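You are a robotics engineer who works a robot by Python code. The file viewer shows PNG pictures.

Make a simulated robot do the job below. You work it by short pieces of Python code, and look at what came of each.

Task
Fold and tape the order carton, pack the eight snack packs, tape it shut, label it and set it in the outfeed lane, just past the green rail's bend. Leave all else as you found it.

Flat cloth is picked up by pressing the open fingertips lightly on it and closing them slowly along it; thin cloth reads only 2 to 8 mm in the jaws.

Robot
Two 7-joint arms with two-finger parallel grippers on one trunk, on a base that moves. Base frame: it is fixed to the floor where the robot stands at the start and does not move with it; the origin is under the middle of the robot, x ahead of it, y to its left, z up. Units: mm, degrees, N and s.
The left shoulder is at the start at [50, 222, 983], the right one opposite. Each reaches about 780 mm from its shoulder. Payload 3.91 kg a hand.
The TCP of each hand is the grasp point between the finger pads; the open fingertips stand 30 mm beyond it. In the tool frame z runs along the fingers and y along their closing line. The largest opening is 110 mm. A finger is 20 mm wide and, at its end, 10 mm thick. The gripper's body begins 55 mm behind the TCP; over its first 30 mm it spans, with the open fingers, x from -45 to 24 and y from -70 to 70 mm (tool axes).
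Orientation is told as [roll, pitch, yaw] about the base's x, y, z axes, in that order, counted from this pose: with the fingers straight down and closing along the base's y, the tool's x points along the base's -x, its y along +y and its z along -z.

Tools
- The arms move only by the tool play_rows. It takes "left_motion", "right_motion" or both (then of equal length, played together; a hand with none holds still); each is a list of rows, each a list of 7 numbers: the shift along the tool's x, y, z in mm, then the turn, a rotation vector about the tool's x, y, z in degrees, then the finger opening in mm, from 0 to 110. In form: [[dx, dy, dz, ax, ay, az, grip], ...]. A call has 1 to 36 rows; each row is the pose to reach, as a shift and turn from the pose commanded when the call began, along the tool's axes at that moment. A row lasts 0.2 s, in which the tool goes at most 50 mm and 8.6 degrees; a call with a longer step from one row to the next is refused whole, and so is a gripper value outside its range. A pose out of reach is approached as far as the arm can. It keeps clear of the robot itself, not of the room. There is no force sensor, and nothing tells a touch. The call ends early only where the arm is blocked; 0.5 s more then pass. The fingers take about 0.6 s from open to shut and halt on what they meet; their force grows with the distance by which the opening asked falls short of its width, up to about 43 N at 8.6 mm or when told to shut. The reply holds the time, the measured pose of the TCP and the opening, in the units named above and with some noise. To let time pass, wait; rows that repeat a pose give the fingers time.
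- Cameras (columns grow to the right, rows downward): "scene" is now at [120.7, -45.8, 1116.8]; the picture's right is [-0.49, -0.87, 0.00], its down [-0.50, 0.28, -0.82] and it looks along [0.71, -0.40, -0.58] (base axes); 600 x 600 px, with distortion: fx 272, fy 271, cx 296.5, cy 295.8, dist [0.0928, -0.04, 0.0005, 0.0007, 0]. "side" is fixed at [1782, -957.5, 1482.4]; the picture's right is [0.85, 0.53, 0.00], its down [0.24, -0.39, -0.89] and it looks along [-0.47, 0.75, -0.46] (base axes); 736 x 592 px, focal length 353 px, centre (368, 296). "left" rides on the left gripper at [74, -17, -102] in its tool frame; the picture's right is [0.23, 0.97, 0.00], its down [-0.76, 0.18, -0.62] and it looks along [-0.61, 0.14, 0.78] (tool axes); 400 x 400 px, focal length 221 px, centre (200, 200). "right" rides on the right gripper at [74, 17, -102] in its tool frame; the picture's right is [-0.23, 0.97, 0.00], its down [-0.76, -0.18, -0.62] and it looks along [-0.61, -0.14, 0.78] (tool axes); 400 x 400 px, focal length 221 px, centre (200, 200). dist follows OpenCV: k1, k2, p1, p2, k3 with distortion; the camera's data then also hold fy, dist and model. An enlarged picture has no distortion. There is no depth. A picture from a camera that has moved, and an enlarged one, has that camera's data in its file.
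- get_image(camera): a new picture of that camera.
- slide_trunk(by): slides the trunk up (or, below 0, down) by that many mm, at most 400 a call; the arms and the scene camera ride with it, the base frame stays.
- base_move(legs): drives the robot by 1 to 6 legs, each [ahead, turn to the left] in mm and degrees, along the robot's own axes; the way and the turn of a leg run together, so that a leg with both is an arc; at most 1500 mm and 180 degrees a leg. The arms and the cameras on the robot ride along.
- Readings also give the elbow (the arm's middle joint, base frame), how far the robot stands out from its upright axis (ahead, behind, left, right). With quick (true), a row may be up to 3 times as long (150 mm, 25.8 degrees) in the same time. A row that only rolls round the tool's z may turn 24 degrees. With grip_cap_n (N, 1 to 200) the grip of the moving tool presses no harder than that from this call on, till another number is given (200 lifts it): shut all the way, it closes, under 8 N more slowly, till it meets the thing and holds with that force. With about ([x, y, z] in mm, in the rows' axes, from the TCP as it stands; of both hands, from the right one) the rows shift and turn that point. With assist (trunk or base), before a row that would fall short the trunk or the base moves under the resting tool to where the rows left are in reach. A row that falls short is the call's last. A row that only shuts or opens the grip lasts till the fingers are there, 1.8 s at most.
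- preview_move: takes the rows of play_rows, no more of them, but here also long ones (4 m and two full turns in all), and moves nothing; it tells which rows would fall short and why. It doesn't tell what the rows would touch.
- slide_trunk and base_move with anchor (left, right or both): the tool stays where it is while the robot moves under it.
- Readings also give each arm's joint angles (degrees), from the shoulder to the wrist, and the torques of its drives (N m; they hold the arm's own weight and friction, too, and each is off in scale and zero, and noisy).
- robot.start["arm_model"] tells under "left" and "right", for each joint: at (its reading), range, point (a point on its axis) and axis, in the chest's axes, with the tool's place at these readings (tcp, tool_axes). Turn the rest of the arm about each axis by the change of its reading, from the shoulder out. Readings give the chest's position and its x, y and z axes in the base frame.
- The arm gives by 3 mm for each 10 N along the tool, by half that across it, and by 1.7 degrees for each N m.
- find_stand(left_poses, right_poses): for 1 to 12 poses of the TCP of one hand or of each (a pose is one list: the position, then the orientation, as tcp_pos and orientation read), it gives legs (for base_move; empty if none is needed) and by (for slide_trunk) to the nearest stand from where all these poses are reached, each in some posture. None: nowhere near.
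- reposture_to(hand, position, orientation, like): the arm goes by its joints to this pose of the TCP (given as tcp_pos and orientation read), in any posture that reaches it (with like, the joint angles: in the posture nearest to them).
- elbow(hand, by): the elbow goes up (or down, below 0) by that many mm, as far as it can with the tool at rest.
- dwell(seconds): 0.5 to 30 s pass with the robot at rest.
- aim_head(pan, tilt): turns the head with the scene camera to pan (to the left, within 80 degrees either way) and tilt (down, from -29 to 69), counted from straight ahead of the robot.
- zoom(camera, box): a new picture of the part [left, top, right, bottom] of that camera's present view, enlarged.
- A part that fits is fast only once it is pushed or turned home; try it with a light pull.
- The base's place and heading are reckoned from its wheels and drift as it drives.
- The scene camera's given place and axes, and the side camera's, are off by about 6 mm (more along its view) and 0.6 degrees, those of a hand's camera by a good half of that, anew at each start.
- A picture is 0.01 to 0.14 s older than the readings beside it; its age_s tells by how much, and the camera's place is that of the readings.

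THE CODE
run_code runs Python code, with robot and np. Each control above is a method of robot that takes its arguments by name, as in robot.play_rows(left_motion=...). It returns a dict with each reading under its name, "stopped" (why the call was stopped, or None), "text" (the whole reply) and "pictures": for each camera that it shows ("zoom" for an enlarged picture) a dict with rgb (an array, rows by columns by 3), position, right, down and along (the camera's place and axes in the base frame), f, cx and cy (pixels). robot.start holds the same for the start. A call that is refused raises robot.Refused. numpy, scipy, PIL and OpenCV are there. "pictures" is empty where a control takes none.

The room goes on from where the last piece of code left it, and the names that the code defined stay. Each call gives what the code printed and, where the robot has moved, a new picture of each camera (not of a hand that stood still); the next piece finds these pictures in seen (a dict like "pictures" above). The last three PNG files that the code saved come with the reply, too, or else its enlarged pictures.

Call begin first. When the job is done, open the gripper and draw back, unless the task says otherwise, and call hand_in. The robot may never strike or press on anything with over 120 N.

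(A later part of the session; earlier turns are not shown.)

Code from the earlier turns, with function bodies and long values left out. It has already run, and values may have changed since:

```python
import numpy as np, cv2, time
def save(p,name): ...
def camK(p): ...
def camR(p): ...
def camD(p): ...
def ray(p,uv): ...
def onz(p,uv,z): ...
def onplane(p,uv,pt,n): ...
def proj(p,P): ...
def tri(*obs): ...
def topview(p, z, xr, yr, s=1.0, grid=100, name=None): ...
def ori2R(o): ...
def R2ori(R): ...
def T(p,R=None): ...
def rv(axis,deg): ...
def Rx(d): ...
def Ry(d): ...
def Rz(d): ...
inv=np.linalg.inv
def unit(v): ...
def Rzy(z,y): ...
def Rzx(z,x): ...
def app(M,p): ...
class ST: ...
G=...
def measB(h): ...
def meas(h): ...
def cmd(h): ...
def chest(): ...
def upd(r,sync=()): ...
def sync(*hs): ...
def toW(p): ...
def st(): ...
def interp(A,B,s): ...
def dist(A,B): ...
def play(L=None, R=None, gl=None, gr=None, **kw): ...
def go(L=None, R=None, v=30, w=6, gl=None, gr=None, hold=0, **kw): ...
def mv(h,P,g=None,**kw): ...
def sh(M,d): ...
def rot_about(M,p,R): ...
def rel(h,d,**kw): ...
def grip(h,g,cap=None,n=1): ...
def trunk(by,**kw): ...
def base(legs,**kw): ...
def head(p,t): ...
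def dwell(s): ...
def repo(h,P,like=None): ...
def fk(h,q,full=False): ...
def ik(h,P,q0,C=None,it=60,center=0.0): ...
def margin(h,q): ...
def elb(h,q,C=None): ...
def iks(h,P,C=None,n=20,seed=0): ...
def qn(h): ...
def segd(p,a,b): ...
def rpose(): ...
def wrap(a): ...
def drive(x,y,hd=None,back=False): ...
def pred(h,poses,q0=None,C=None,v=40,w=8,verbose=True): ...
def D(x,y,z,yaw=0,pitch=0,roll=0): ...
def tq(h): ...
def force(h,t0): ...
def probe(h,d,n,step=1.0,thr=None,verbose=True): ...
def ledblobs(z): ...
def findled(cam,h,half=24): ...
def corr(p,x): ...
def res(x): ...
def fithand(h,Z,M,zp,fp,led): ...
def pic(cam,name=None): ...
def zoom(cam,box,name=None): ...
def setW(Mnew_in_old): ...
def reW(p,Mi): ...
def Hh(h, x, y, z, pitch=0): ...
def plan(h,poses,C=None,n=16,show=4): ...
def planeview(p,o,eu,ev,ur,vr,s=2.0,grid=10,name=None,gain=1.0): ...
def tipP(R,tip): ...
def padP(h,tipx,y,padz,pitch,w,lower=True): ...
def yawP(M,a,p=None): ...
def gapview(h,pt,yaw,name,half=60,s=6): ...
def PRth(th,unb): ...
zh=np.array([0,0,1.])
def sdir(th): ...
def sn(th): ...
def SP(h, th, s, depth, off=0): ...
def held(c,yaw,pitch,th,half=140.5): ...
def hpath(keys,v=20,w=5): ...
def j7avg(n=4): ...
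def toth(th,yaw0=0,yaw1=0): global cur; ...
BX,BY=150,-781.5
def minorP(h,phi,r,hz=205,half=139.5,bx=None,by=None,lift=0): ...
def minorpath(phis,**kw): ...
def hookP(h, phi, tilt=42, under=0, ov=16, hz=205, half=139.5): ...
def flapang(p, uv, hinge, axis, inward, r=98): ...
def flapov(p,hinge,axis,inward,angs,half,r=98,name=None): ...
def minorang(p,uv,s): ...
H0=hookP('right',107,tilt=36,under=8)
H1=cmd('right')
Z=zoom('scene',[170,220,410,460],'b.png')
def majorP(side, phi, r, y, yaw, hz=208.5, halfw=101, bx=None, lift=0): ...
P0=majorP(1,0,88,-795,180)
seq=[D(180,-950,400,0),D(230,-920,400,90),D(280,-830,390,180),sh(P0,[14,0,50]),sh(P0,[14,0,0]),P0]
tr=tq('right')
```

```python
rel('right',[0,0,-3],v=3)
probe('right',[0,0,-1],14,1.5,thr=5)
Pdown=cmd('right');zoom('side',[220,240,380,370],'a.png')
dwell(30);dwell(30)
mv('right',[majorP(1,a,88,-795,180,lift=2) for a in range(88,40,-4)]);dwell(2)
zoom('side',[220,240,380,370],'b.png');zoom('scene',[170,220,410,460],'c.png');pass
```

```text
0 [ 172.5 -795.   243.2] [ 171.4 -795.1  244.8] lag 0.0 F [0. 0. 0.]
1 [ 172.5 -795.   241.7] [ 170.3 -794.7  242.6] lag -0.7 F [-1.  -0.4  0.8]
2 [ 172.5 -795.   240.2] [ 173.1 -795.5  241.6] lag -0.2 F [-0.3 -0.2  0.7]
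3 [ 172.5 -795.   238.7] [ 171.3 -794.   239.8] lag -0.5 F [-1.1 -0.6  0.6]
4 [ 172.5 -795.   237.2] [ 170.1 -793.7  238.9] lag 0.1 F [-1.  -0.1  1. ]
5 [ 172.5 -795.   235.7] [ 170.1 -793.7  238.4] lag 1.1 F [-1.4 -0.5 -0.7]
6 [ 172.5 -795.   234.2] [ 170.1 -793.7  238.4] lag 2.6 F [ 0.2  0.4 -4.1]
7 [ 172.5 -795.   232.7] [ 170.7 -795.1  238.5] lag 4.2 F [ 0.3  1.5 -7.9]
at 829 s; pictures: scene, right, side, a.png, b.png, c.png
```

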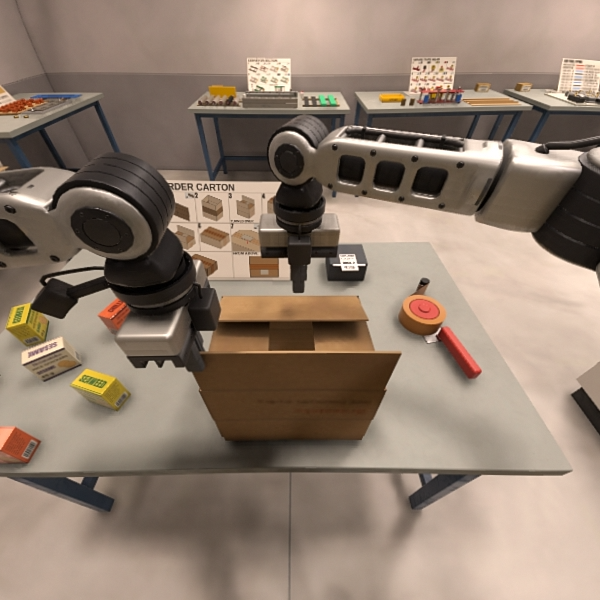

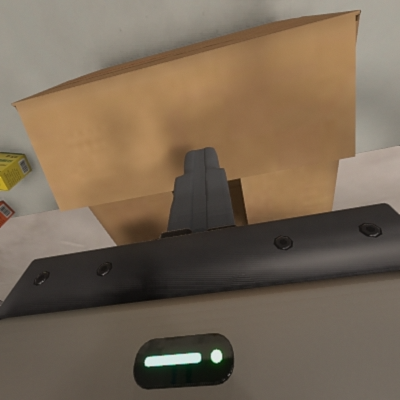

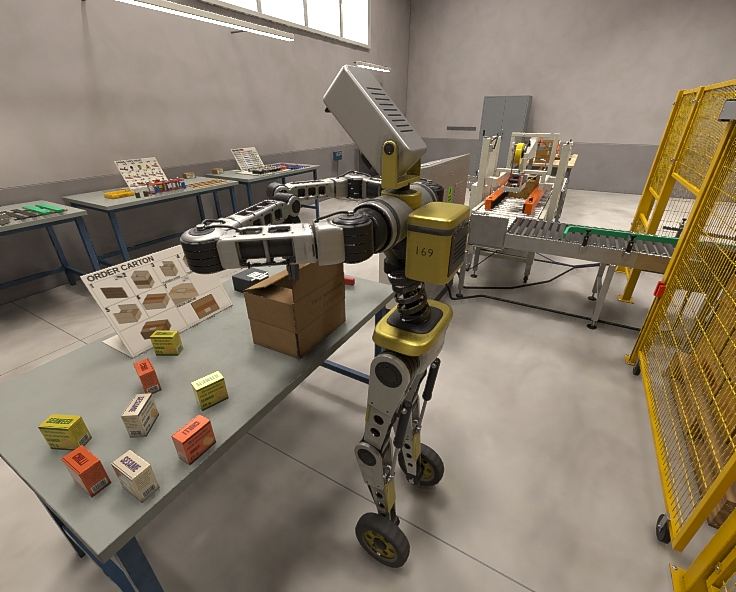

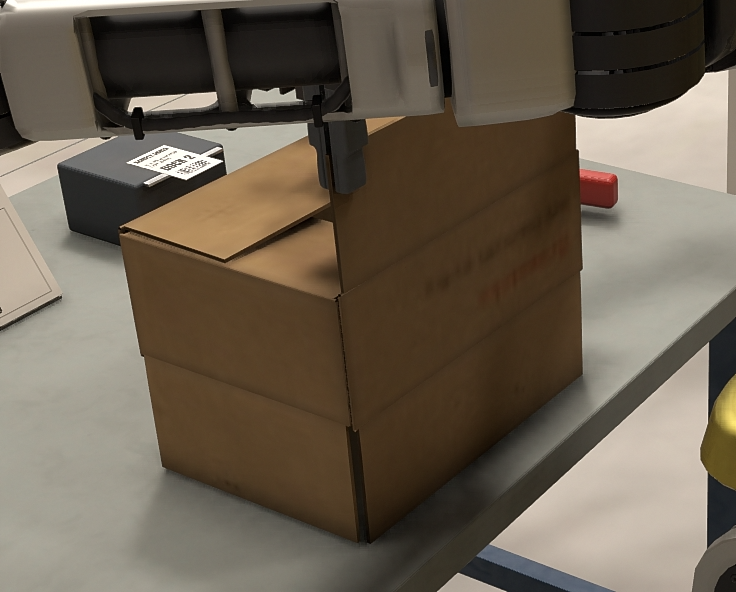

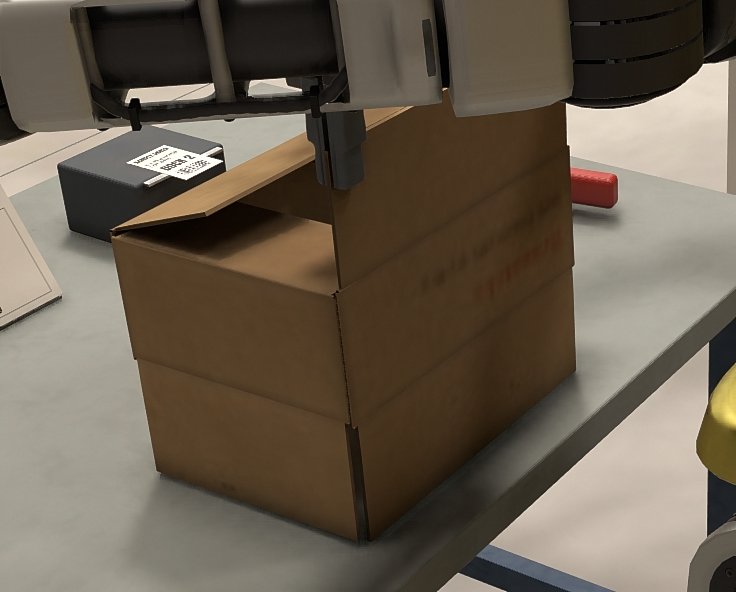

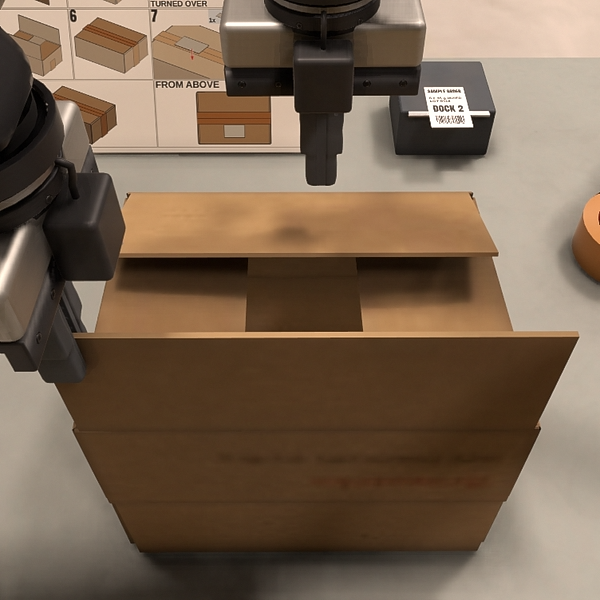

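```python
ps=pic('scene');Z=zoom('scene',[170,220,410,460]);print(flapang(Z,(310,255),np.array([249,BY,208.5]),[0,1,0],[-1,0,0],r=100))
mv('right',[majorP(1,a,88,-795,180) for a in range(48,89,5)]+[sh(Pdown,[0,0,1])],v=8)
grip('left',40);sync('left')
mv('left',[D(49,-662,375,-90)],v=20);grip('left',0)
P0=majorP(-1,0,88,-668,-90,bx=148)
mv('left',[sh(P0,[-14,0,50]),sh(P0,[-14,0,0]),P0],v=15);tl=tq('left')
mv('left',[majorP(-1,a,88,-668,-90,bx=148) for a in range(5,86,5)]);print(force('left',tl));pic('scene','a.png')
rel('left',[0,0,-5],v=3)
probe('left',[0,0,-1],14,1.5,thr=4);st()
zoom('side',[220,240,380,370],'b.png');pass
```

```text
[69.2, -169.5]
[-5.76  2.59  1.61]
0 [ 125.5 -668.   241.2] [ 126.3 -667.7  242. ] lag 0.0 F [0. 0. 0.]
1 [ 125.5 -668.   239.7] [ 126.5 -668.4  240.1] lag -0.4 F [0.2 0.4 0.3]
2 [ 125.5 -668.   238.2] [ 127.9 -667.9  239.4] lag 0.4 F [0.3 0.3 0.2]
3 [ 125.5 -668.   236.7] [ 126.8 -668.7  237.9] lag 0.4 F [-0.3  0.8  0.2]
4 [ 125.5 -668.   235.2] [ 126.7 -668.7  237.8] lag 1.8 F [ 0.1  0.5 -3.1]
5 [ 125.5 -668.   233.7] [ 126.7 -668.7  237.8] lag 3.3 F [ 0.6 -0.7 -6.6]
left pos [ 126.7 -668.7  237.8] z [ 0.01 -0.   -1.  ] y [ 1.   -0.    0.01] w 0.0 err [ 1.2 -0.7  4.1] aerr [-0.  -0.6 -0.1] q [ 79.  38. -88. 111.  80. -88. -16.]
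right pos [ 169.9 -795.9  237.7] z [ 0.  0. -1.] y [ 0. -1.  0.] w 0.1 err [-2.5 -0.9  4. ] aerr [0.  0.  0.2] q [  84.   14.  -93.   88.   84.  -86. -107.]
chest [-270.2 -784.2  483.2] hd -0.6 t 843.6
at 844 s; pictures: scene, right, left, side, a.png, b.png
```

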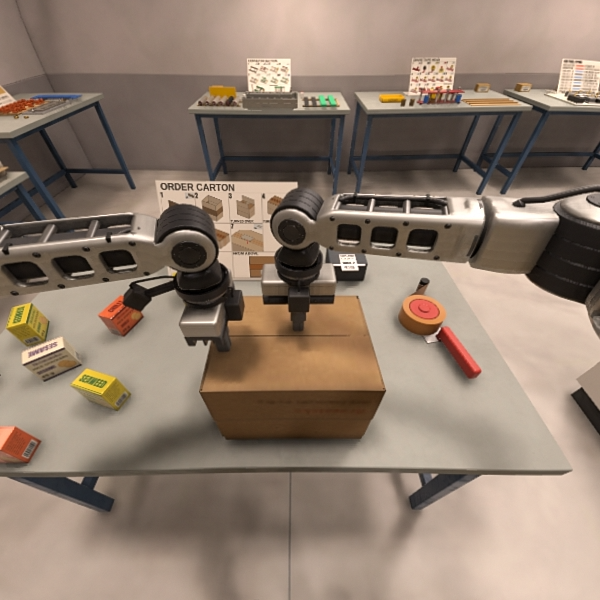

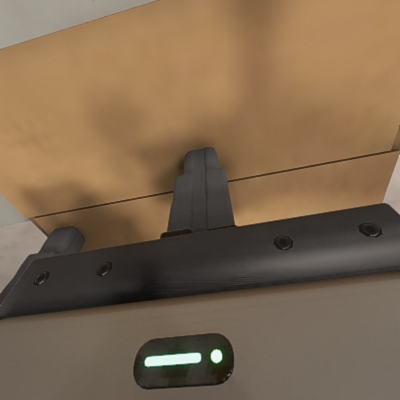

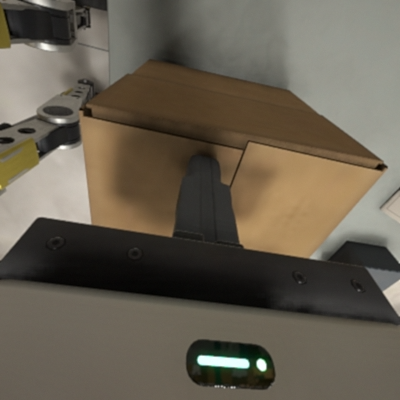

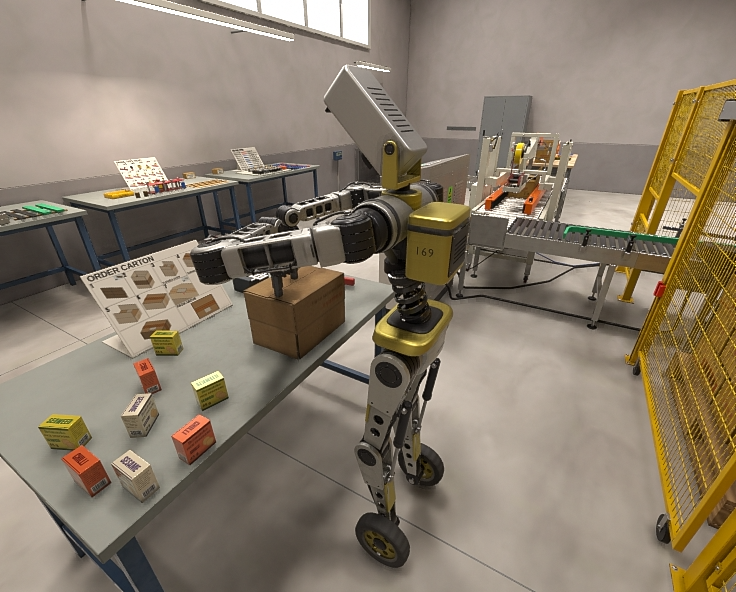

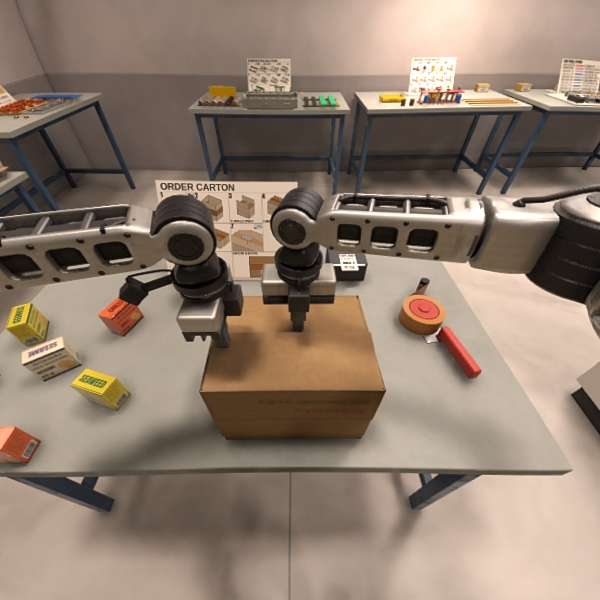

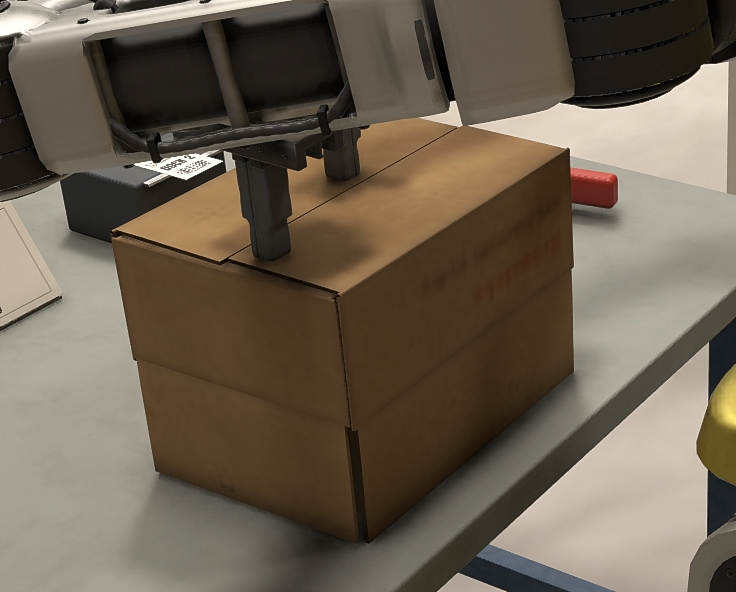

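```python
Z=zoom('scene',[170,220,410,460]);topview(Z,210,(20,280),(-950,-610),2.7,grid=50,name='a.png')
topview(pic('left'),210,(20,280),(-750,-610),3,grid=50,name='b.png');pass
```

```text
at 844 s; pictures: a.png, b.png
```

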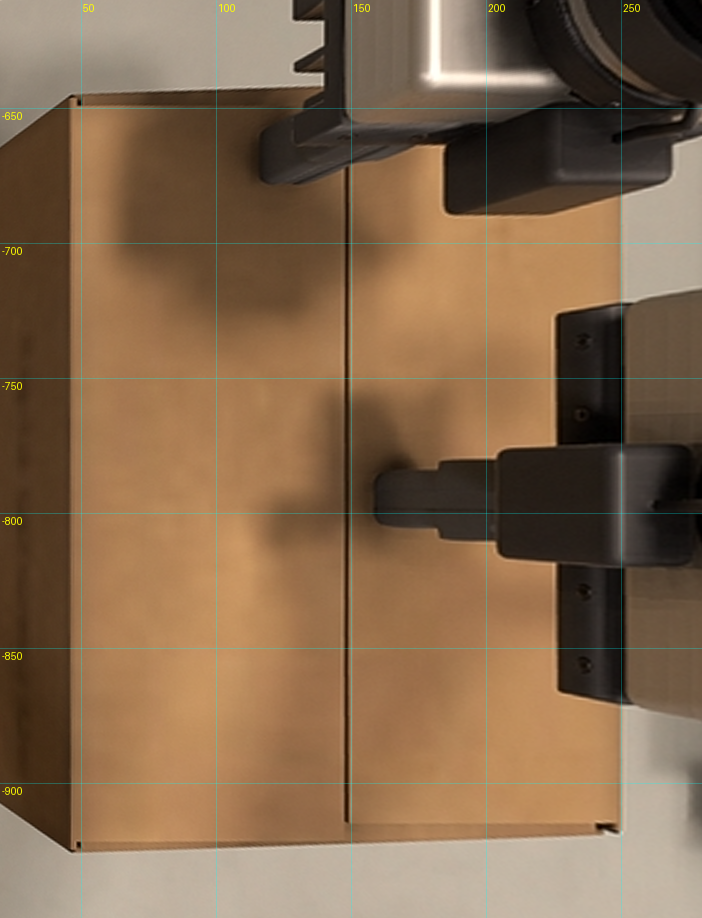

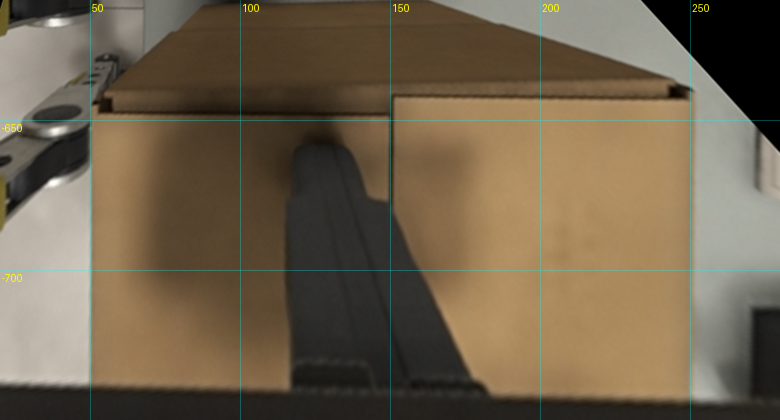

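```python
go(L=sh(cmd('left'),[0,4.5,0]),R=sh(cmd('right'),[0,-4.5,0]),v=1.5);dwell(5)
topview(pic('left'),210,(20,280),(-750,-610),3,grid=50,name='b.png');st()
```

```text
left pos [ 125.6 -665.7  237.6] z [ 0.01 -0.01 -1.  ] y [ 1.   -0.    0.01] w 0.0 err [ 0.1 -2.2  3.9] aerr [-0.5 -0.3 -0.2] q [ 79.  39. -88. 112.  80. -88. -17.]
right pos [ 171.7 -798.9  237.8] z [ 0.    0.01 -1.  ] y [ 0.01 -1.   -0.01] w 0.1 err [-0.8  0.6  4.1] aerr [ 0.4 -0.2  0.3] q [  84.   15.  -92.   88.   84.  -86. -107.]
chest [-270.1 -784.5  483.1] hd -0.6 t 849.6
at 850 s; pictures: scene, right, side, b.png
```

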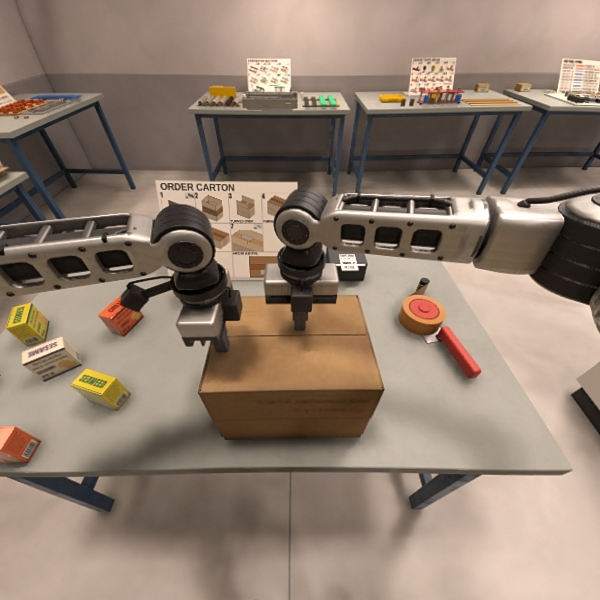

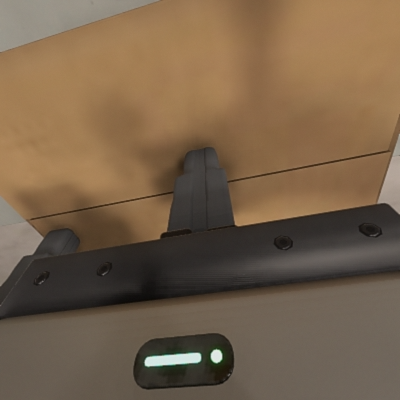

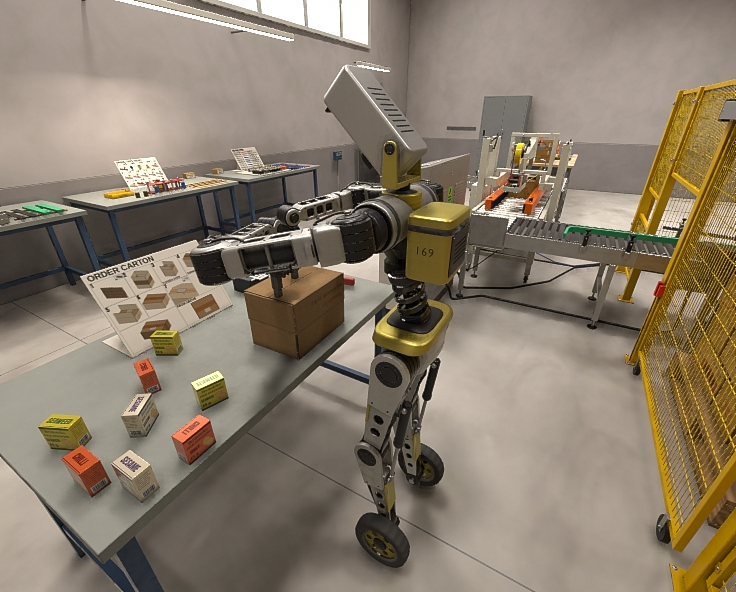

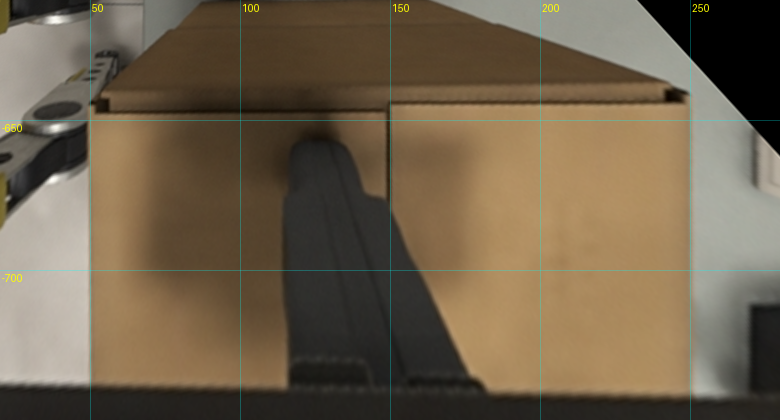

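```python
go(L=sh(cmd('left'),[0,3.5,0.5]),R=sh(cmd('right'),[0,-3.5,0.5]),v=1.5);dwell(30)
topview(pic('left'),210,(20,280),(-750,-610),3,grid=50,name='a.png')
yl=cmd('left')[1,3];yr=cmd('right')[1,3]
angs=list(range(88,44,-4))
go(L=[majorP(-1,a,88,yl,-90,bx=148,lift=1) for a in angs],R=[majorP(1,a,88,yr,180,lift=1) for a in angs])
sync();go(L=[sh(cmd('left'),[0,0,30]),D(100,-520,350,-90)],R=[sh(cmd('right'),[0,0,30]),D(200,-1050,350,90)]);dwell(2)
Z=zoom('scene',[170,220,410,460],'b.png');zoom('side',[220,240,380,370],'c.png');pass
```

```text
at 890 s; pictures: scene, right, left, side, a.png, b.png, c.png
```

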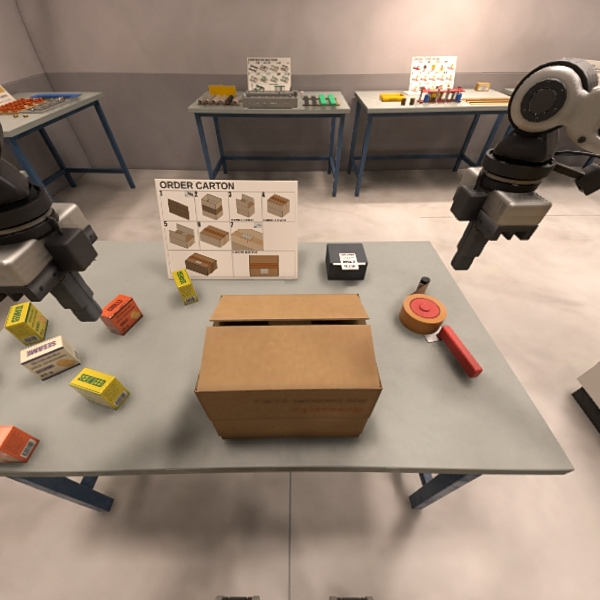

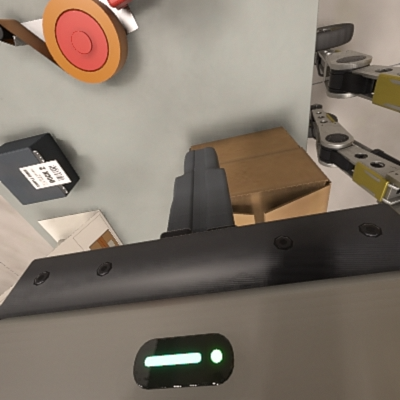

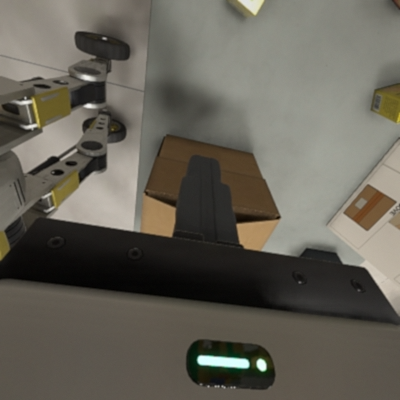

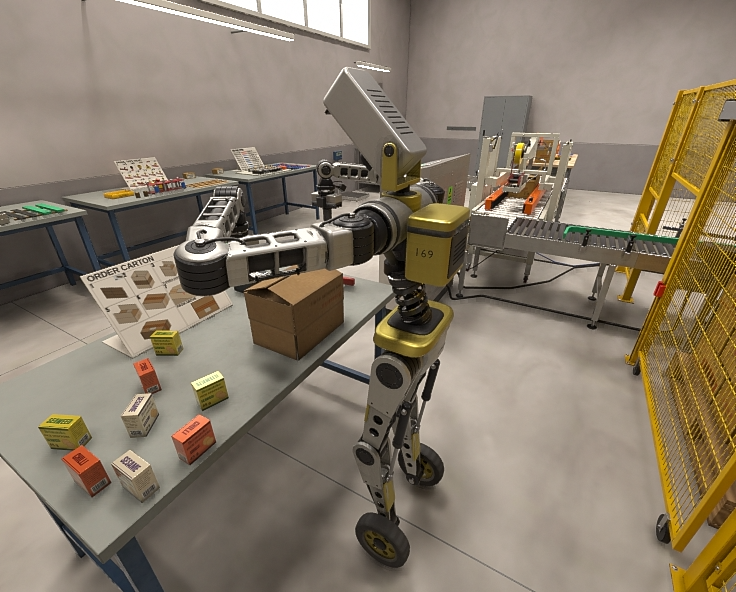

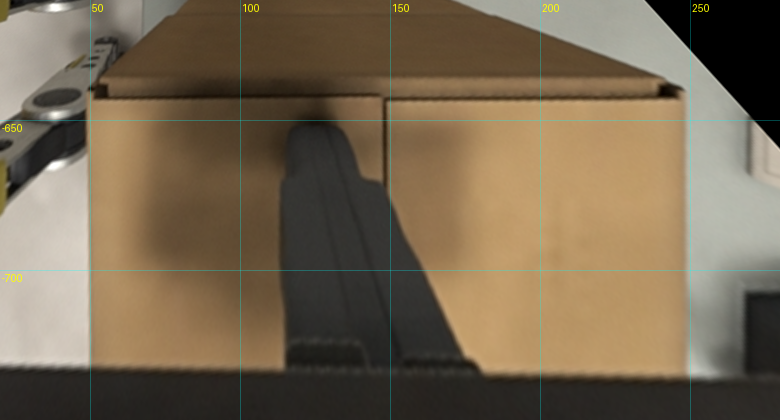

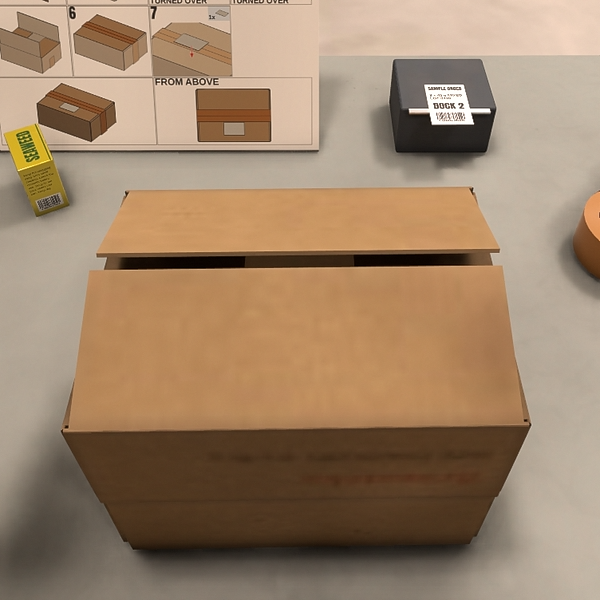

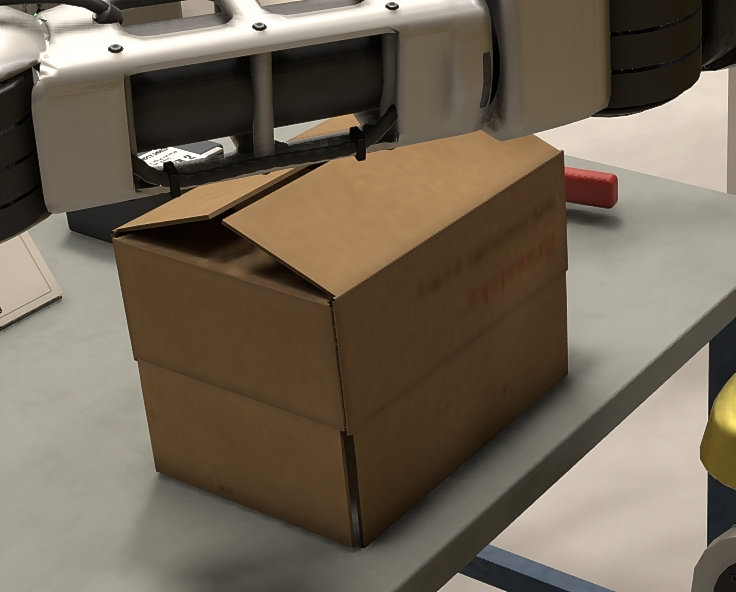

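```python
GV=[]
def look(h,target,name,half=90):
    p=pic(h);uv=proj(p,target);H=p['rgb'].shape[0]
    u=np.clip(uv[0],half,p['rgb'].shape[1]-half);v=np.clip(uv[1],half,H-half)
    return zoom(h,[u-half,v-half,u+half,v+half],name)
Pv=D(260,-1150,170,0,-20)
pred('right',[D(200,-1100,300,0),Pv])
mv('right',[D(200,-1100,300,0),Pv],g=110,hold=2)
GV.append(pic('right','a.png'))
GV.append(look('scene',[350,-1150,30],'b.png',60))
topview(GV[-1],55,(150,520),(-1230,-1060),2.6,grid=20,name='c.png');st()
```

```text
right [ 87.  57. -84.  93.  89. -94.  35.] err 0.0 minmargin 18 elb [  -46. -1250.   473.]
right [ 63.  59. -76.  85.  67. -62.  29.] err 0.0 minmargin 18 elb [  -69. -1253.   405.]
left pos [ 101.7 -520.3  348.4] z [-0.    0.01 -1.  ] y [ 1.    0.01 -0.  ] w 0.0 err [ 1.7 -0.3 -1.6] aerr [0.3 0.  0.4] q [  90.   66.  -77.  120.   96. -101.  -34.]
right pos [  258.5 -1149.7   171.1] z [ 0.34 -0.   -0.94] y [ 0.  1. -0.] w 110.0 err [-1.5  0.3  1.1] aerr [-0.1  0.3 -0.1] q [ 75.  59. -94.  85.  73. -56.  31.]
chest [-270.3 -783.5  477.8] hd -0.6 t 895.1
at 895 s; pictures: scene, right, side, a.png, b.png, c.png
```

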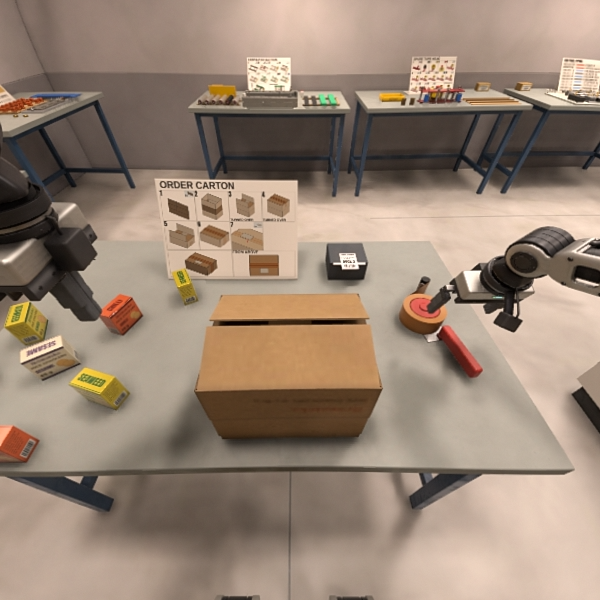

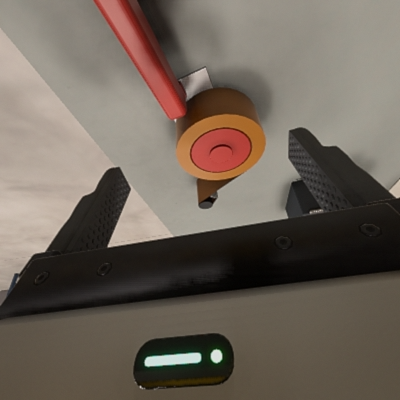

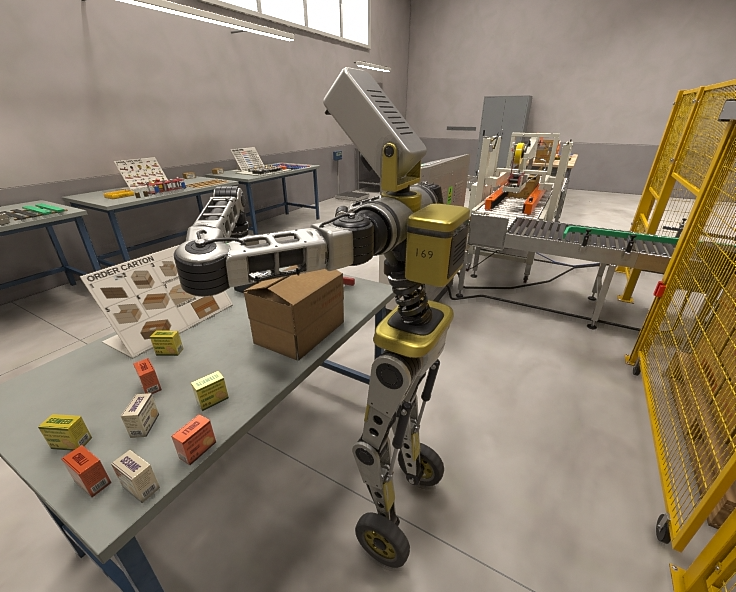

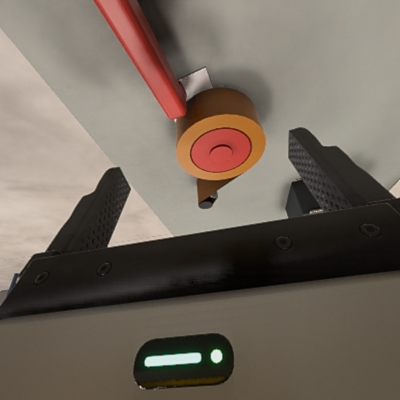

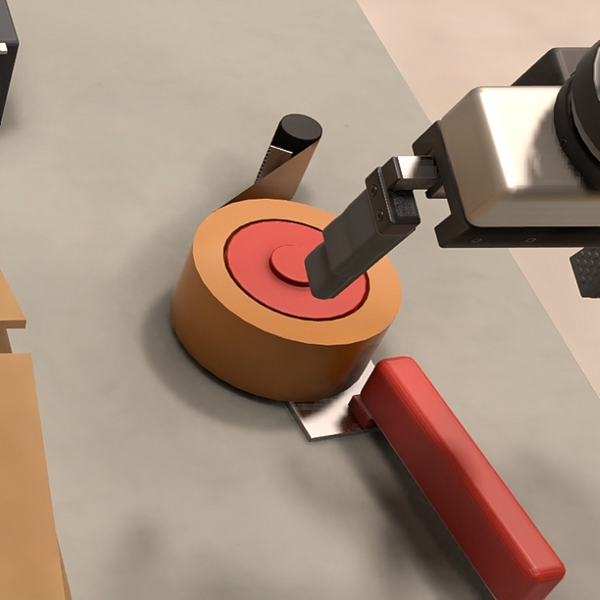

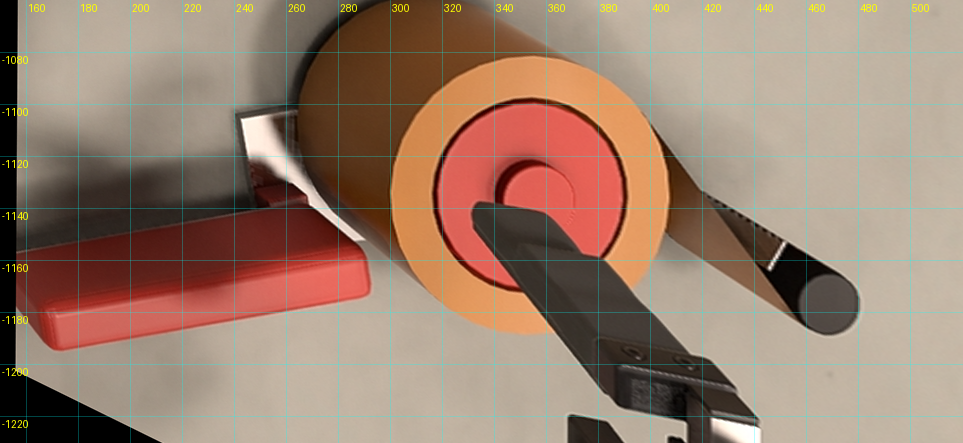

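```python
def campose(h,campos,target,upish):
    # tool pose such that camera sits at campos and sees target at the middle of its free field
    c=np.array([74,-17 if h=='left' else 17,-102.]);d_t=unit(np.array([-0.30,0.07 if h=='left' else -0.07,0.95]))
    d=unit(np.array(target)-np.array(campos,float))
    A=Rzx(d_t,[1,0,0]);B=Rzx(d,upish);R=B@A.T
    return T(np.array(campos)-R@c,R)
Pa=campose('right',[300,-1190,270],[320,-1160,40],[0,-1,0])
Pb=campose('right',[230,-1420,130],[320,-1160,30],[0,0,1])
print(Pa[:3,3],Pb[:3,3],Pb[:3,2])
pred('right',[Pa,sh(Pb,[0,0,100]),Pb])
```

```text
[  319.33 -1135.16   156.92] [  253.66 -1322.73    51.59] [ 0.4   0.92 -0.04]
right [ 79.  29. -99.  40.  84. -75. -76.] err 0.0 minmargin 38 elb [   41. -1134.   423.]
right [  52.   45. -115.    2.   38.  104. -122.] err 95.6 minmargin 0 elb [  -54. -1205.   333.]
right [  44.   41. -121.    2.   45.   99. -130.] err 135.3 minmargin 0 elb [  -67. -1191.   303.]
at 895 s; pictures: none, as the robot has not moved
```

```python
mv('right',Pa);GA=pic('right','a.png')
Pc=campose('right',[60,-1270,120],[300,-1160,30],[0,0,-1]);print(Pc[:3,3],Pc[:3,2])
q,w,m=pred('right',[sh(Pc,[0,0,60]),Pc])
if w<2: mv('right',[sh(Pc,[0,0,60]),Pc])
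GC=look('right',[300,-1160,30],'b.png',70)
GS=look('scene',[330,-1150,30],'c.png',60);st()
```

```text
[  179.21 -1225.77   118.67] [ 0.7   0.4  -0.59]
right [ 10.  84. -40.  91. 149. -22. -77.] err 0.0 minmargin 15 elb [ -203. -1302.   436.]
right [  9.  74. -41.  82. 149. -23. -85.] err 0.0 minmargin 15 elb [ -196. -1291.   388.]
left pos [ 101.8 -520.4  348.4] z [ 0.  0. -1.] y [1.   0.01 0.  ] w 0.0 err [ 1.8 -0.4 -1.6] aerr [ 0.2 -0.1  0.4] q [  90.   66.  -78.  120.   96. -101.  -34.]
right pos [  177.3 -1224.8   119.7] z [ 0.7   0.4  -0.59] y [-0.47  0.88  0.04] w 110.0 err [-1.9  1.   1. ] aerr [-0.   0.1 -0.1] q [ 23.  77. -59.  82. 165. -21. -97.]
chest [-270.1 -783.6  479.9] hd -0.6 t 902.7
at 903 s; pictures: scene, right, side, a.png, b.png, c.png
```

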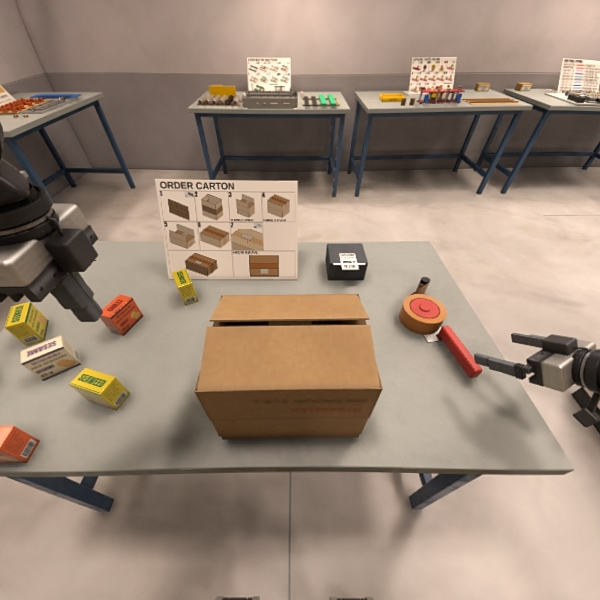

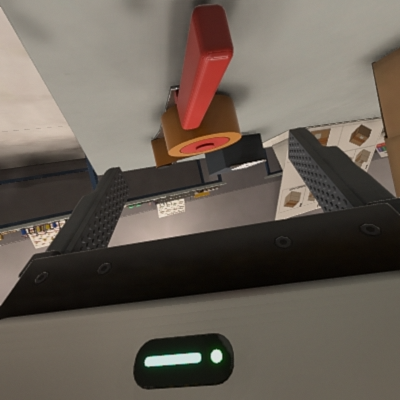

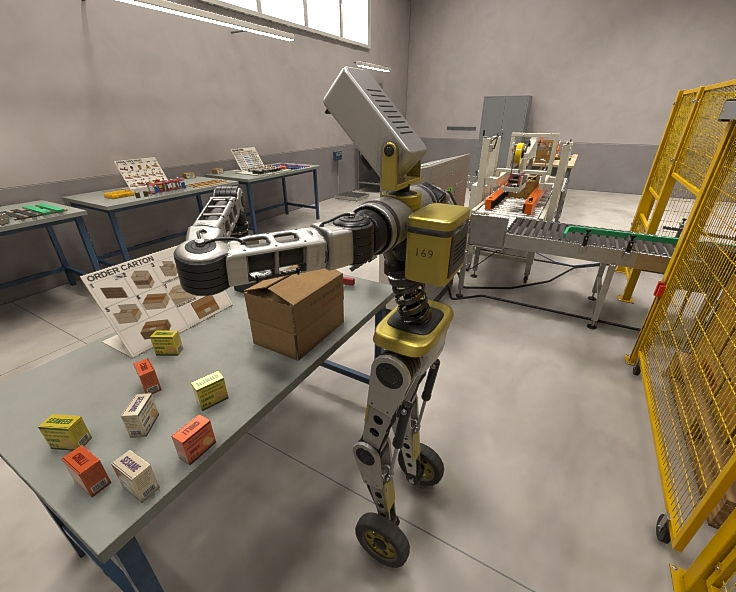

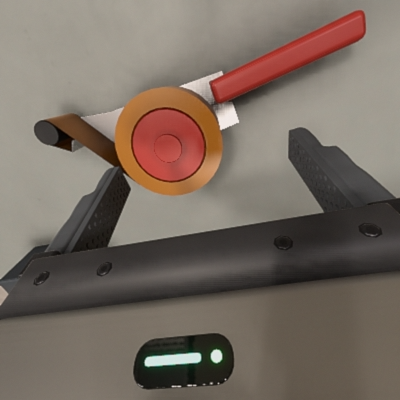

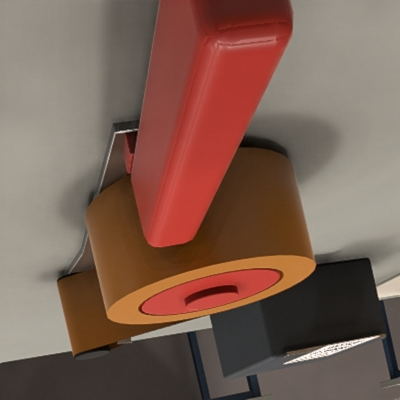

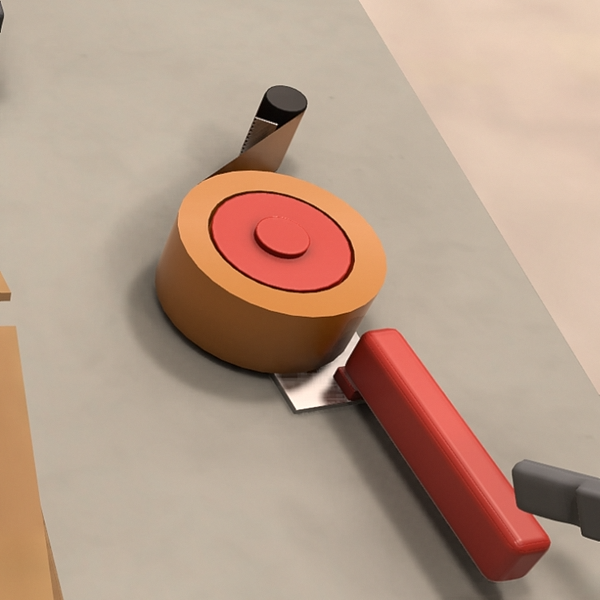

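```python
G0=GV[0]
print('roller',tri((GA,(45,133)),(GS,(286,98)),(G0,(205,205))))
print('hub',tri((GA,(168,148)),(GS,(282,235)),(G0,(220,155)),(GC,(213,299))))
print('blade tip',tri((GA,(71,152)),(GS,(254,117))),'root',tri((GA,(72,139)),(GS,(276,124))))
print('handle end top',tri((GA,(363,23)),(GS,(532,545)),(GC,(247,40))))
print('handle start top',tri((GA,(217,91)),(GS,(381,334)),(GC,(169,245))))
print('handle end bottom',tri((GS,(508,579)),(toW(seen['right']),(208,6))))
topview(GA,46,(140,500),(-1230,-1060),2.6,grid=20,name='a.png')
topview(GA,56,(140,500),(-1230,-1060),2.6,grid=20,name='b.png')
topview(GA,3,(140,500),(-1230,-1060),2.6,grid=20,name='c.png');pass
```

```text
roller (array([  475.15, -1181.47,    50.45]), array([1.74, 1.39, 2.48]))
hub (array([  357.49, -1139.38,    56.15]), array([0.39, 2.59, 2.7 , 1.5 ]))
blade tip (array([  459.88, -1156.41,    48.7 ]), array([0.99, 0.99])) root (array([  453.35, -1168.01,    47.89]), array([0.16, 0.16]))
handle end top (array([  179.27, -1196.77,    42.23]), array([0.36, 2.76, 2.65]))
handle start top (array([  301.01, -1175.99,    43.35]), array([0.43, 3.4 , 3.21]))
handle end bottom (array([  174.93, -1196.11,    13.07]), array([0.38, 0.38]))
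at 903 s; pictures: a.png, b.png, c.png
```

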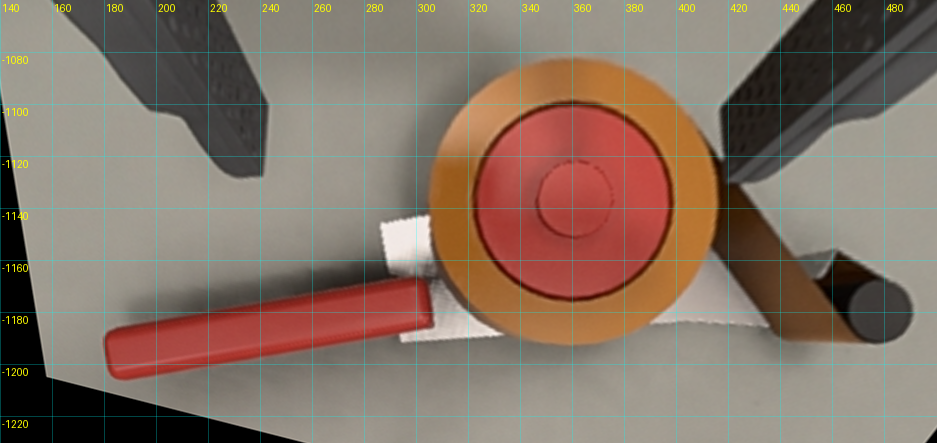

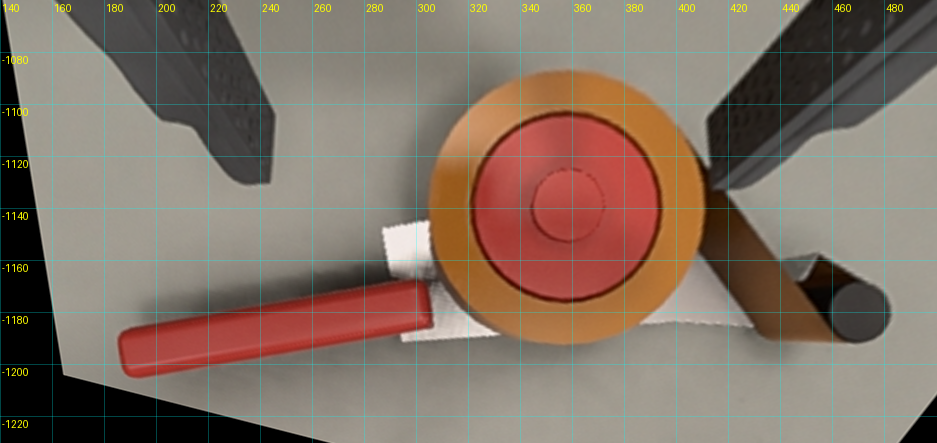

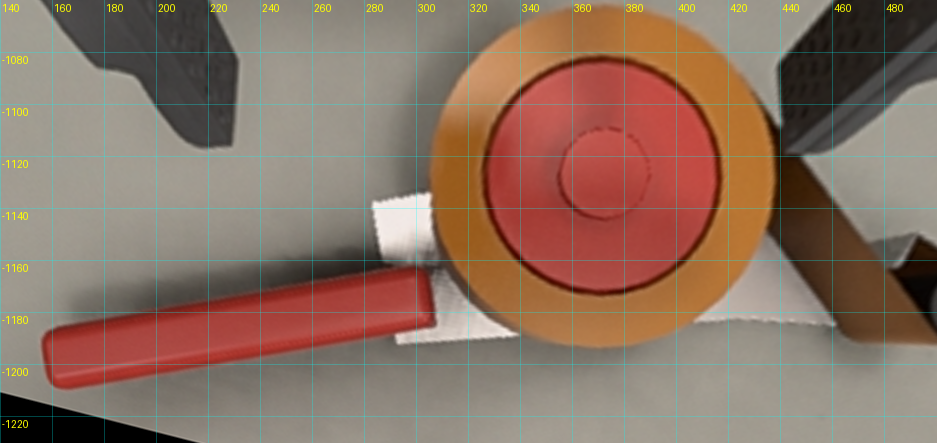

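```python
a_=unit([-126,-20.5,0]);GUN0=T([474.5,-1180.5,28],np.array([a_,np.cross(zh,a_),zh]).T)
G.GUN0=GUN0.copy()
def gripT(p,ag=215,camsign=1,deep=0):
    # tool pose in gun frame; camsign=+1: camera on the +c/-a side (above when lying)
    p=np.radians(p);z=-np.array([np.cos(p),0,np.sin(p)]);x=camsign*np.array([-np.sin(p),0,np.cos(p)])
    return T(np.array([ag,-31.6,0])+z*deep,Rzx(z,x))
def gunP(B,s,z,lam,off=0):
    # B: box frame (x=travel, z up, origin on table under box centre)
    l=np.radians(lam);a=np.array([np.sin(l),0,np.cos(l)]);b=np.array([np.cos(l),0,-np.sin(l)])
    return B@T([s,off,z],np.array([a,b,np.cross(a,b)]).T)
def seg_spheres(a,b,r,n): return [np.r_[a+(b-a)*t,r] for t in np.linspace(0,1,n)]
TOOLS=np.array([[0,0,20,14],[0,0,-5,18],[0,0,-35,20]]+[[-10,y,-85,36] for y in(-38,0,38)]+[[74,0,-104,32],[0,0,-135,48],[0,0,-190,58]],float)
GUNS=np.array([[0,0,-13,16],[0,0,13,16],[45,-15,0,28],[107,-60.5,0,30]]+[[107+32*np.cos(t),-60.5+32*np.sin(t),0,32] for t in np.arange(0,6.28,0.785)]+[[a,-31.6,0,19] for a in range(170,300,25)],float)
def armS(h,q,C):
    E,pts,_=fk(h,q,True);pts=app(C,pts);E=C@E
    return np.array(seg_spheres(pts[1],pts[3],62,5)+seg_spheres(pts[3],pts[5],48,6)+list(np.c_[app(E,TOOLS[:,:3]),TOOLS[:,3]]))
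def bodyS(C):
    S=[[0,y,0,85] for y in(-110,0,110)]+[[0,0,-110,80],[0,0,-220,70],[0,0,-340,130],[50,0,170,90],[110,0,280,90],[20,0,300,90]]
    S=np.array(S,float);return np.c_[app(C,S[:,:3]),S[:,3]]
def sd(A,B): return (np.linalg.norm(A[:,None,:3]-B[None,:,:3],axis=2)-A[:,None,3]-B[None,:,3]).min()
def gunS(M): return np.c_[app(M,GUNS[:,:3]),GUNS[:,3]]
def boxd(S,B,top):
    P=app(inv(B),S[:,:3]);d=np.maximum(np.abs(P-[0,0,top/2])-[141,103,top/2],0);return (np.linalg.norm(d,axis=1)-S[:,3]).min()
def stroke(top): return [(-153,top-65,-20),(-153,top,-20),(-140,top+12,-15),(-80,top+12,5),(20,top+12,35),(140,top+12,55),(153,top,62),(153,top-70,62),(153,top-70,30)]
def holdP(B,s,off,top,lean,side=-1,az=0,camup=True):
    d=Rz(az)@np.array([0,-side,0.]);z=d*np.sin(np.radians(lean))-zh*np.cos(np.radians(lean));x=d*np.cos(np.radians(lean))+zh*np.sin(np.radians(lean))
    return B@T(np.array([s,off,top])-30*z+10*x,Rzx(z,x if camup else -x))
def track(h,poses,q,C):
    qs=[];worst=0;mm=99;cur=poses[0]
    for Pp in poses:
        d,a=dist(cur,Pp);n=max(1,int(np.ceil(d/80)),int(np.ceil(a/15)))
        for i in range(n):
            q,dd,aa=ik(h,interp(cur,Pp,(i+1)/n),q,C,it=15);worst=max(worst,dd,aa);mm=min(mm,margin(h,q))
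        cur=Pp;qs.append(q)
    return qs,worst,mm
SEEDS=[[85,40,-85,100,90,-90,j] for j in(-90,90)]+[[85,40,-85,100,-90,90,j] for j in(-90,90)]+[[50,35,-100,100,-50,-80,j] for j in(-90,90)]+[[50,35,-100,100,130,80,j] for j in(-90,90)]
def best_track(h,poses,C):
    best=None
    for s in SEEDS:
        q,d,a=ik(h,poses[0],s,C,it=30)
        if d>2 or a>1: continue
        qs,w,m=track(h,poses,q,C);sc=m if w<2 else -w
        if best is None or sc>best[0]: best=(sc,qs)
    return best
t0=time.time();rows=[]
for psi in(0,25,45,65):
  for dx,dy in((400,0),(400,-100),(460,-50),(350,-120),(460,60)):
    for p in(35,55):
      for cs in(1,):
        C=T([0,0,480]);B=T([dx,dy,0],Rz(90-psi))
        gp=[gunP(B,*k) for k in stroke(210)]
        b=best_track('left',[g@gripT(p,215,cs) for g in gp],C)
        if b is None: rows.append((psi,dx,dy,p,cs,None));continue
        cb=min(min(sd(gunS(g),bodyS(C)),sd(armS('left',q,C)[8:],bodyS(C))) for g,q in zip(gp,b[1]))
        rows.append((psi,dx,dy,p,cs,round(b[0]),round(cb)))
print(time.time()-t0)
for r in rows: print(r)
```

```text
23.65690851211548
(0, 400, 0, 35, 1, None)
(0, 400, 0, 55, 1, None)
(0, 400, -100, 35, 1, None)
(0, 400, -100, 55, 1, None)
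(0, 460, -50, 35, 1, None)
(0, 460, -50, 55, 1, None)
(0, 350, -120, 35, 1, None)
(0, 350, -120, 55, 1, None)
(0, 460, 60, 35, 1, None)
(0, 460, 60, 55, 1, None)
(25, 400, 0, 35, 1, None)
(25, 400, 0, 55, 1, None)
(25, 400, -100, 35, 1, None)
(25, 400, -100, 55, 1, None)
(25, 460, -50, 35, 1, None)
(25, 460, -50, 55, 1, None)
(25, 350, -120, 35, 1, None)
(25, 350, -120, 55, 1, None)
(25, 460, 60, 35, 1, -16, 96)
(25, 460, 60, 55, 1, 6, 56)
(45, 400, 0, 35, 1, None)
(45, 400, 0, 55, 1, -13, -50)
(45, 400, -100, 35, 1, None)
(45, 400, -100, 55, 1, None)
(45, 460, -50, 35, 1, None)
(45, 460, -50, 55, 1, -46, 8)
(45, 350, -120, 35, 1, None)
(45, 350, -120, 55, 1, None)
(45, 460, 60, 35, 1, -99, 24)
(45, 460, 60, 55, 1, -76, 6)
(65, 400, 0, 35, 1, -118, -63)
(65, 400, 0, 55, 1, None)
(65, 400, -100, 35, 1, None)
(65, 400, -100, 55, 1, -75, -62)
(65, 460, -50, 35, 1, -158, -7)
(65, 460, -50, 55, 1, -121, -9)
(65, 350, -120, 35, 1, None)
(65, 350, -120, 55, 1, -266, -125)
(65, 460, 60, 35, 1, None)
(65, 460, 60, 55, 1, None)
at 903 s; pictures: none, as the robot has not moved
```

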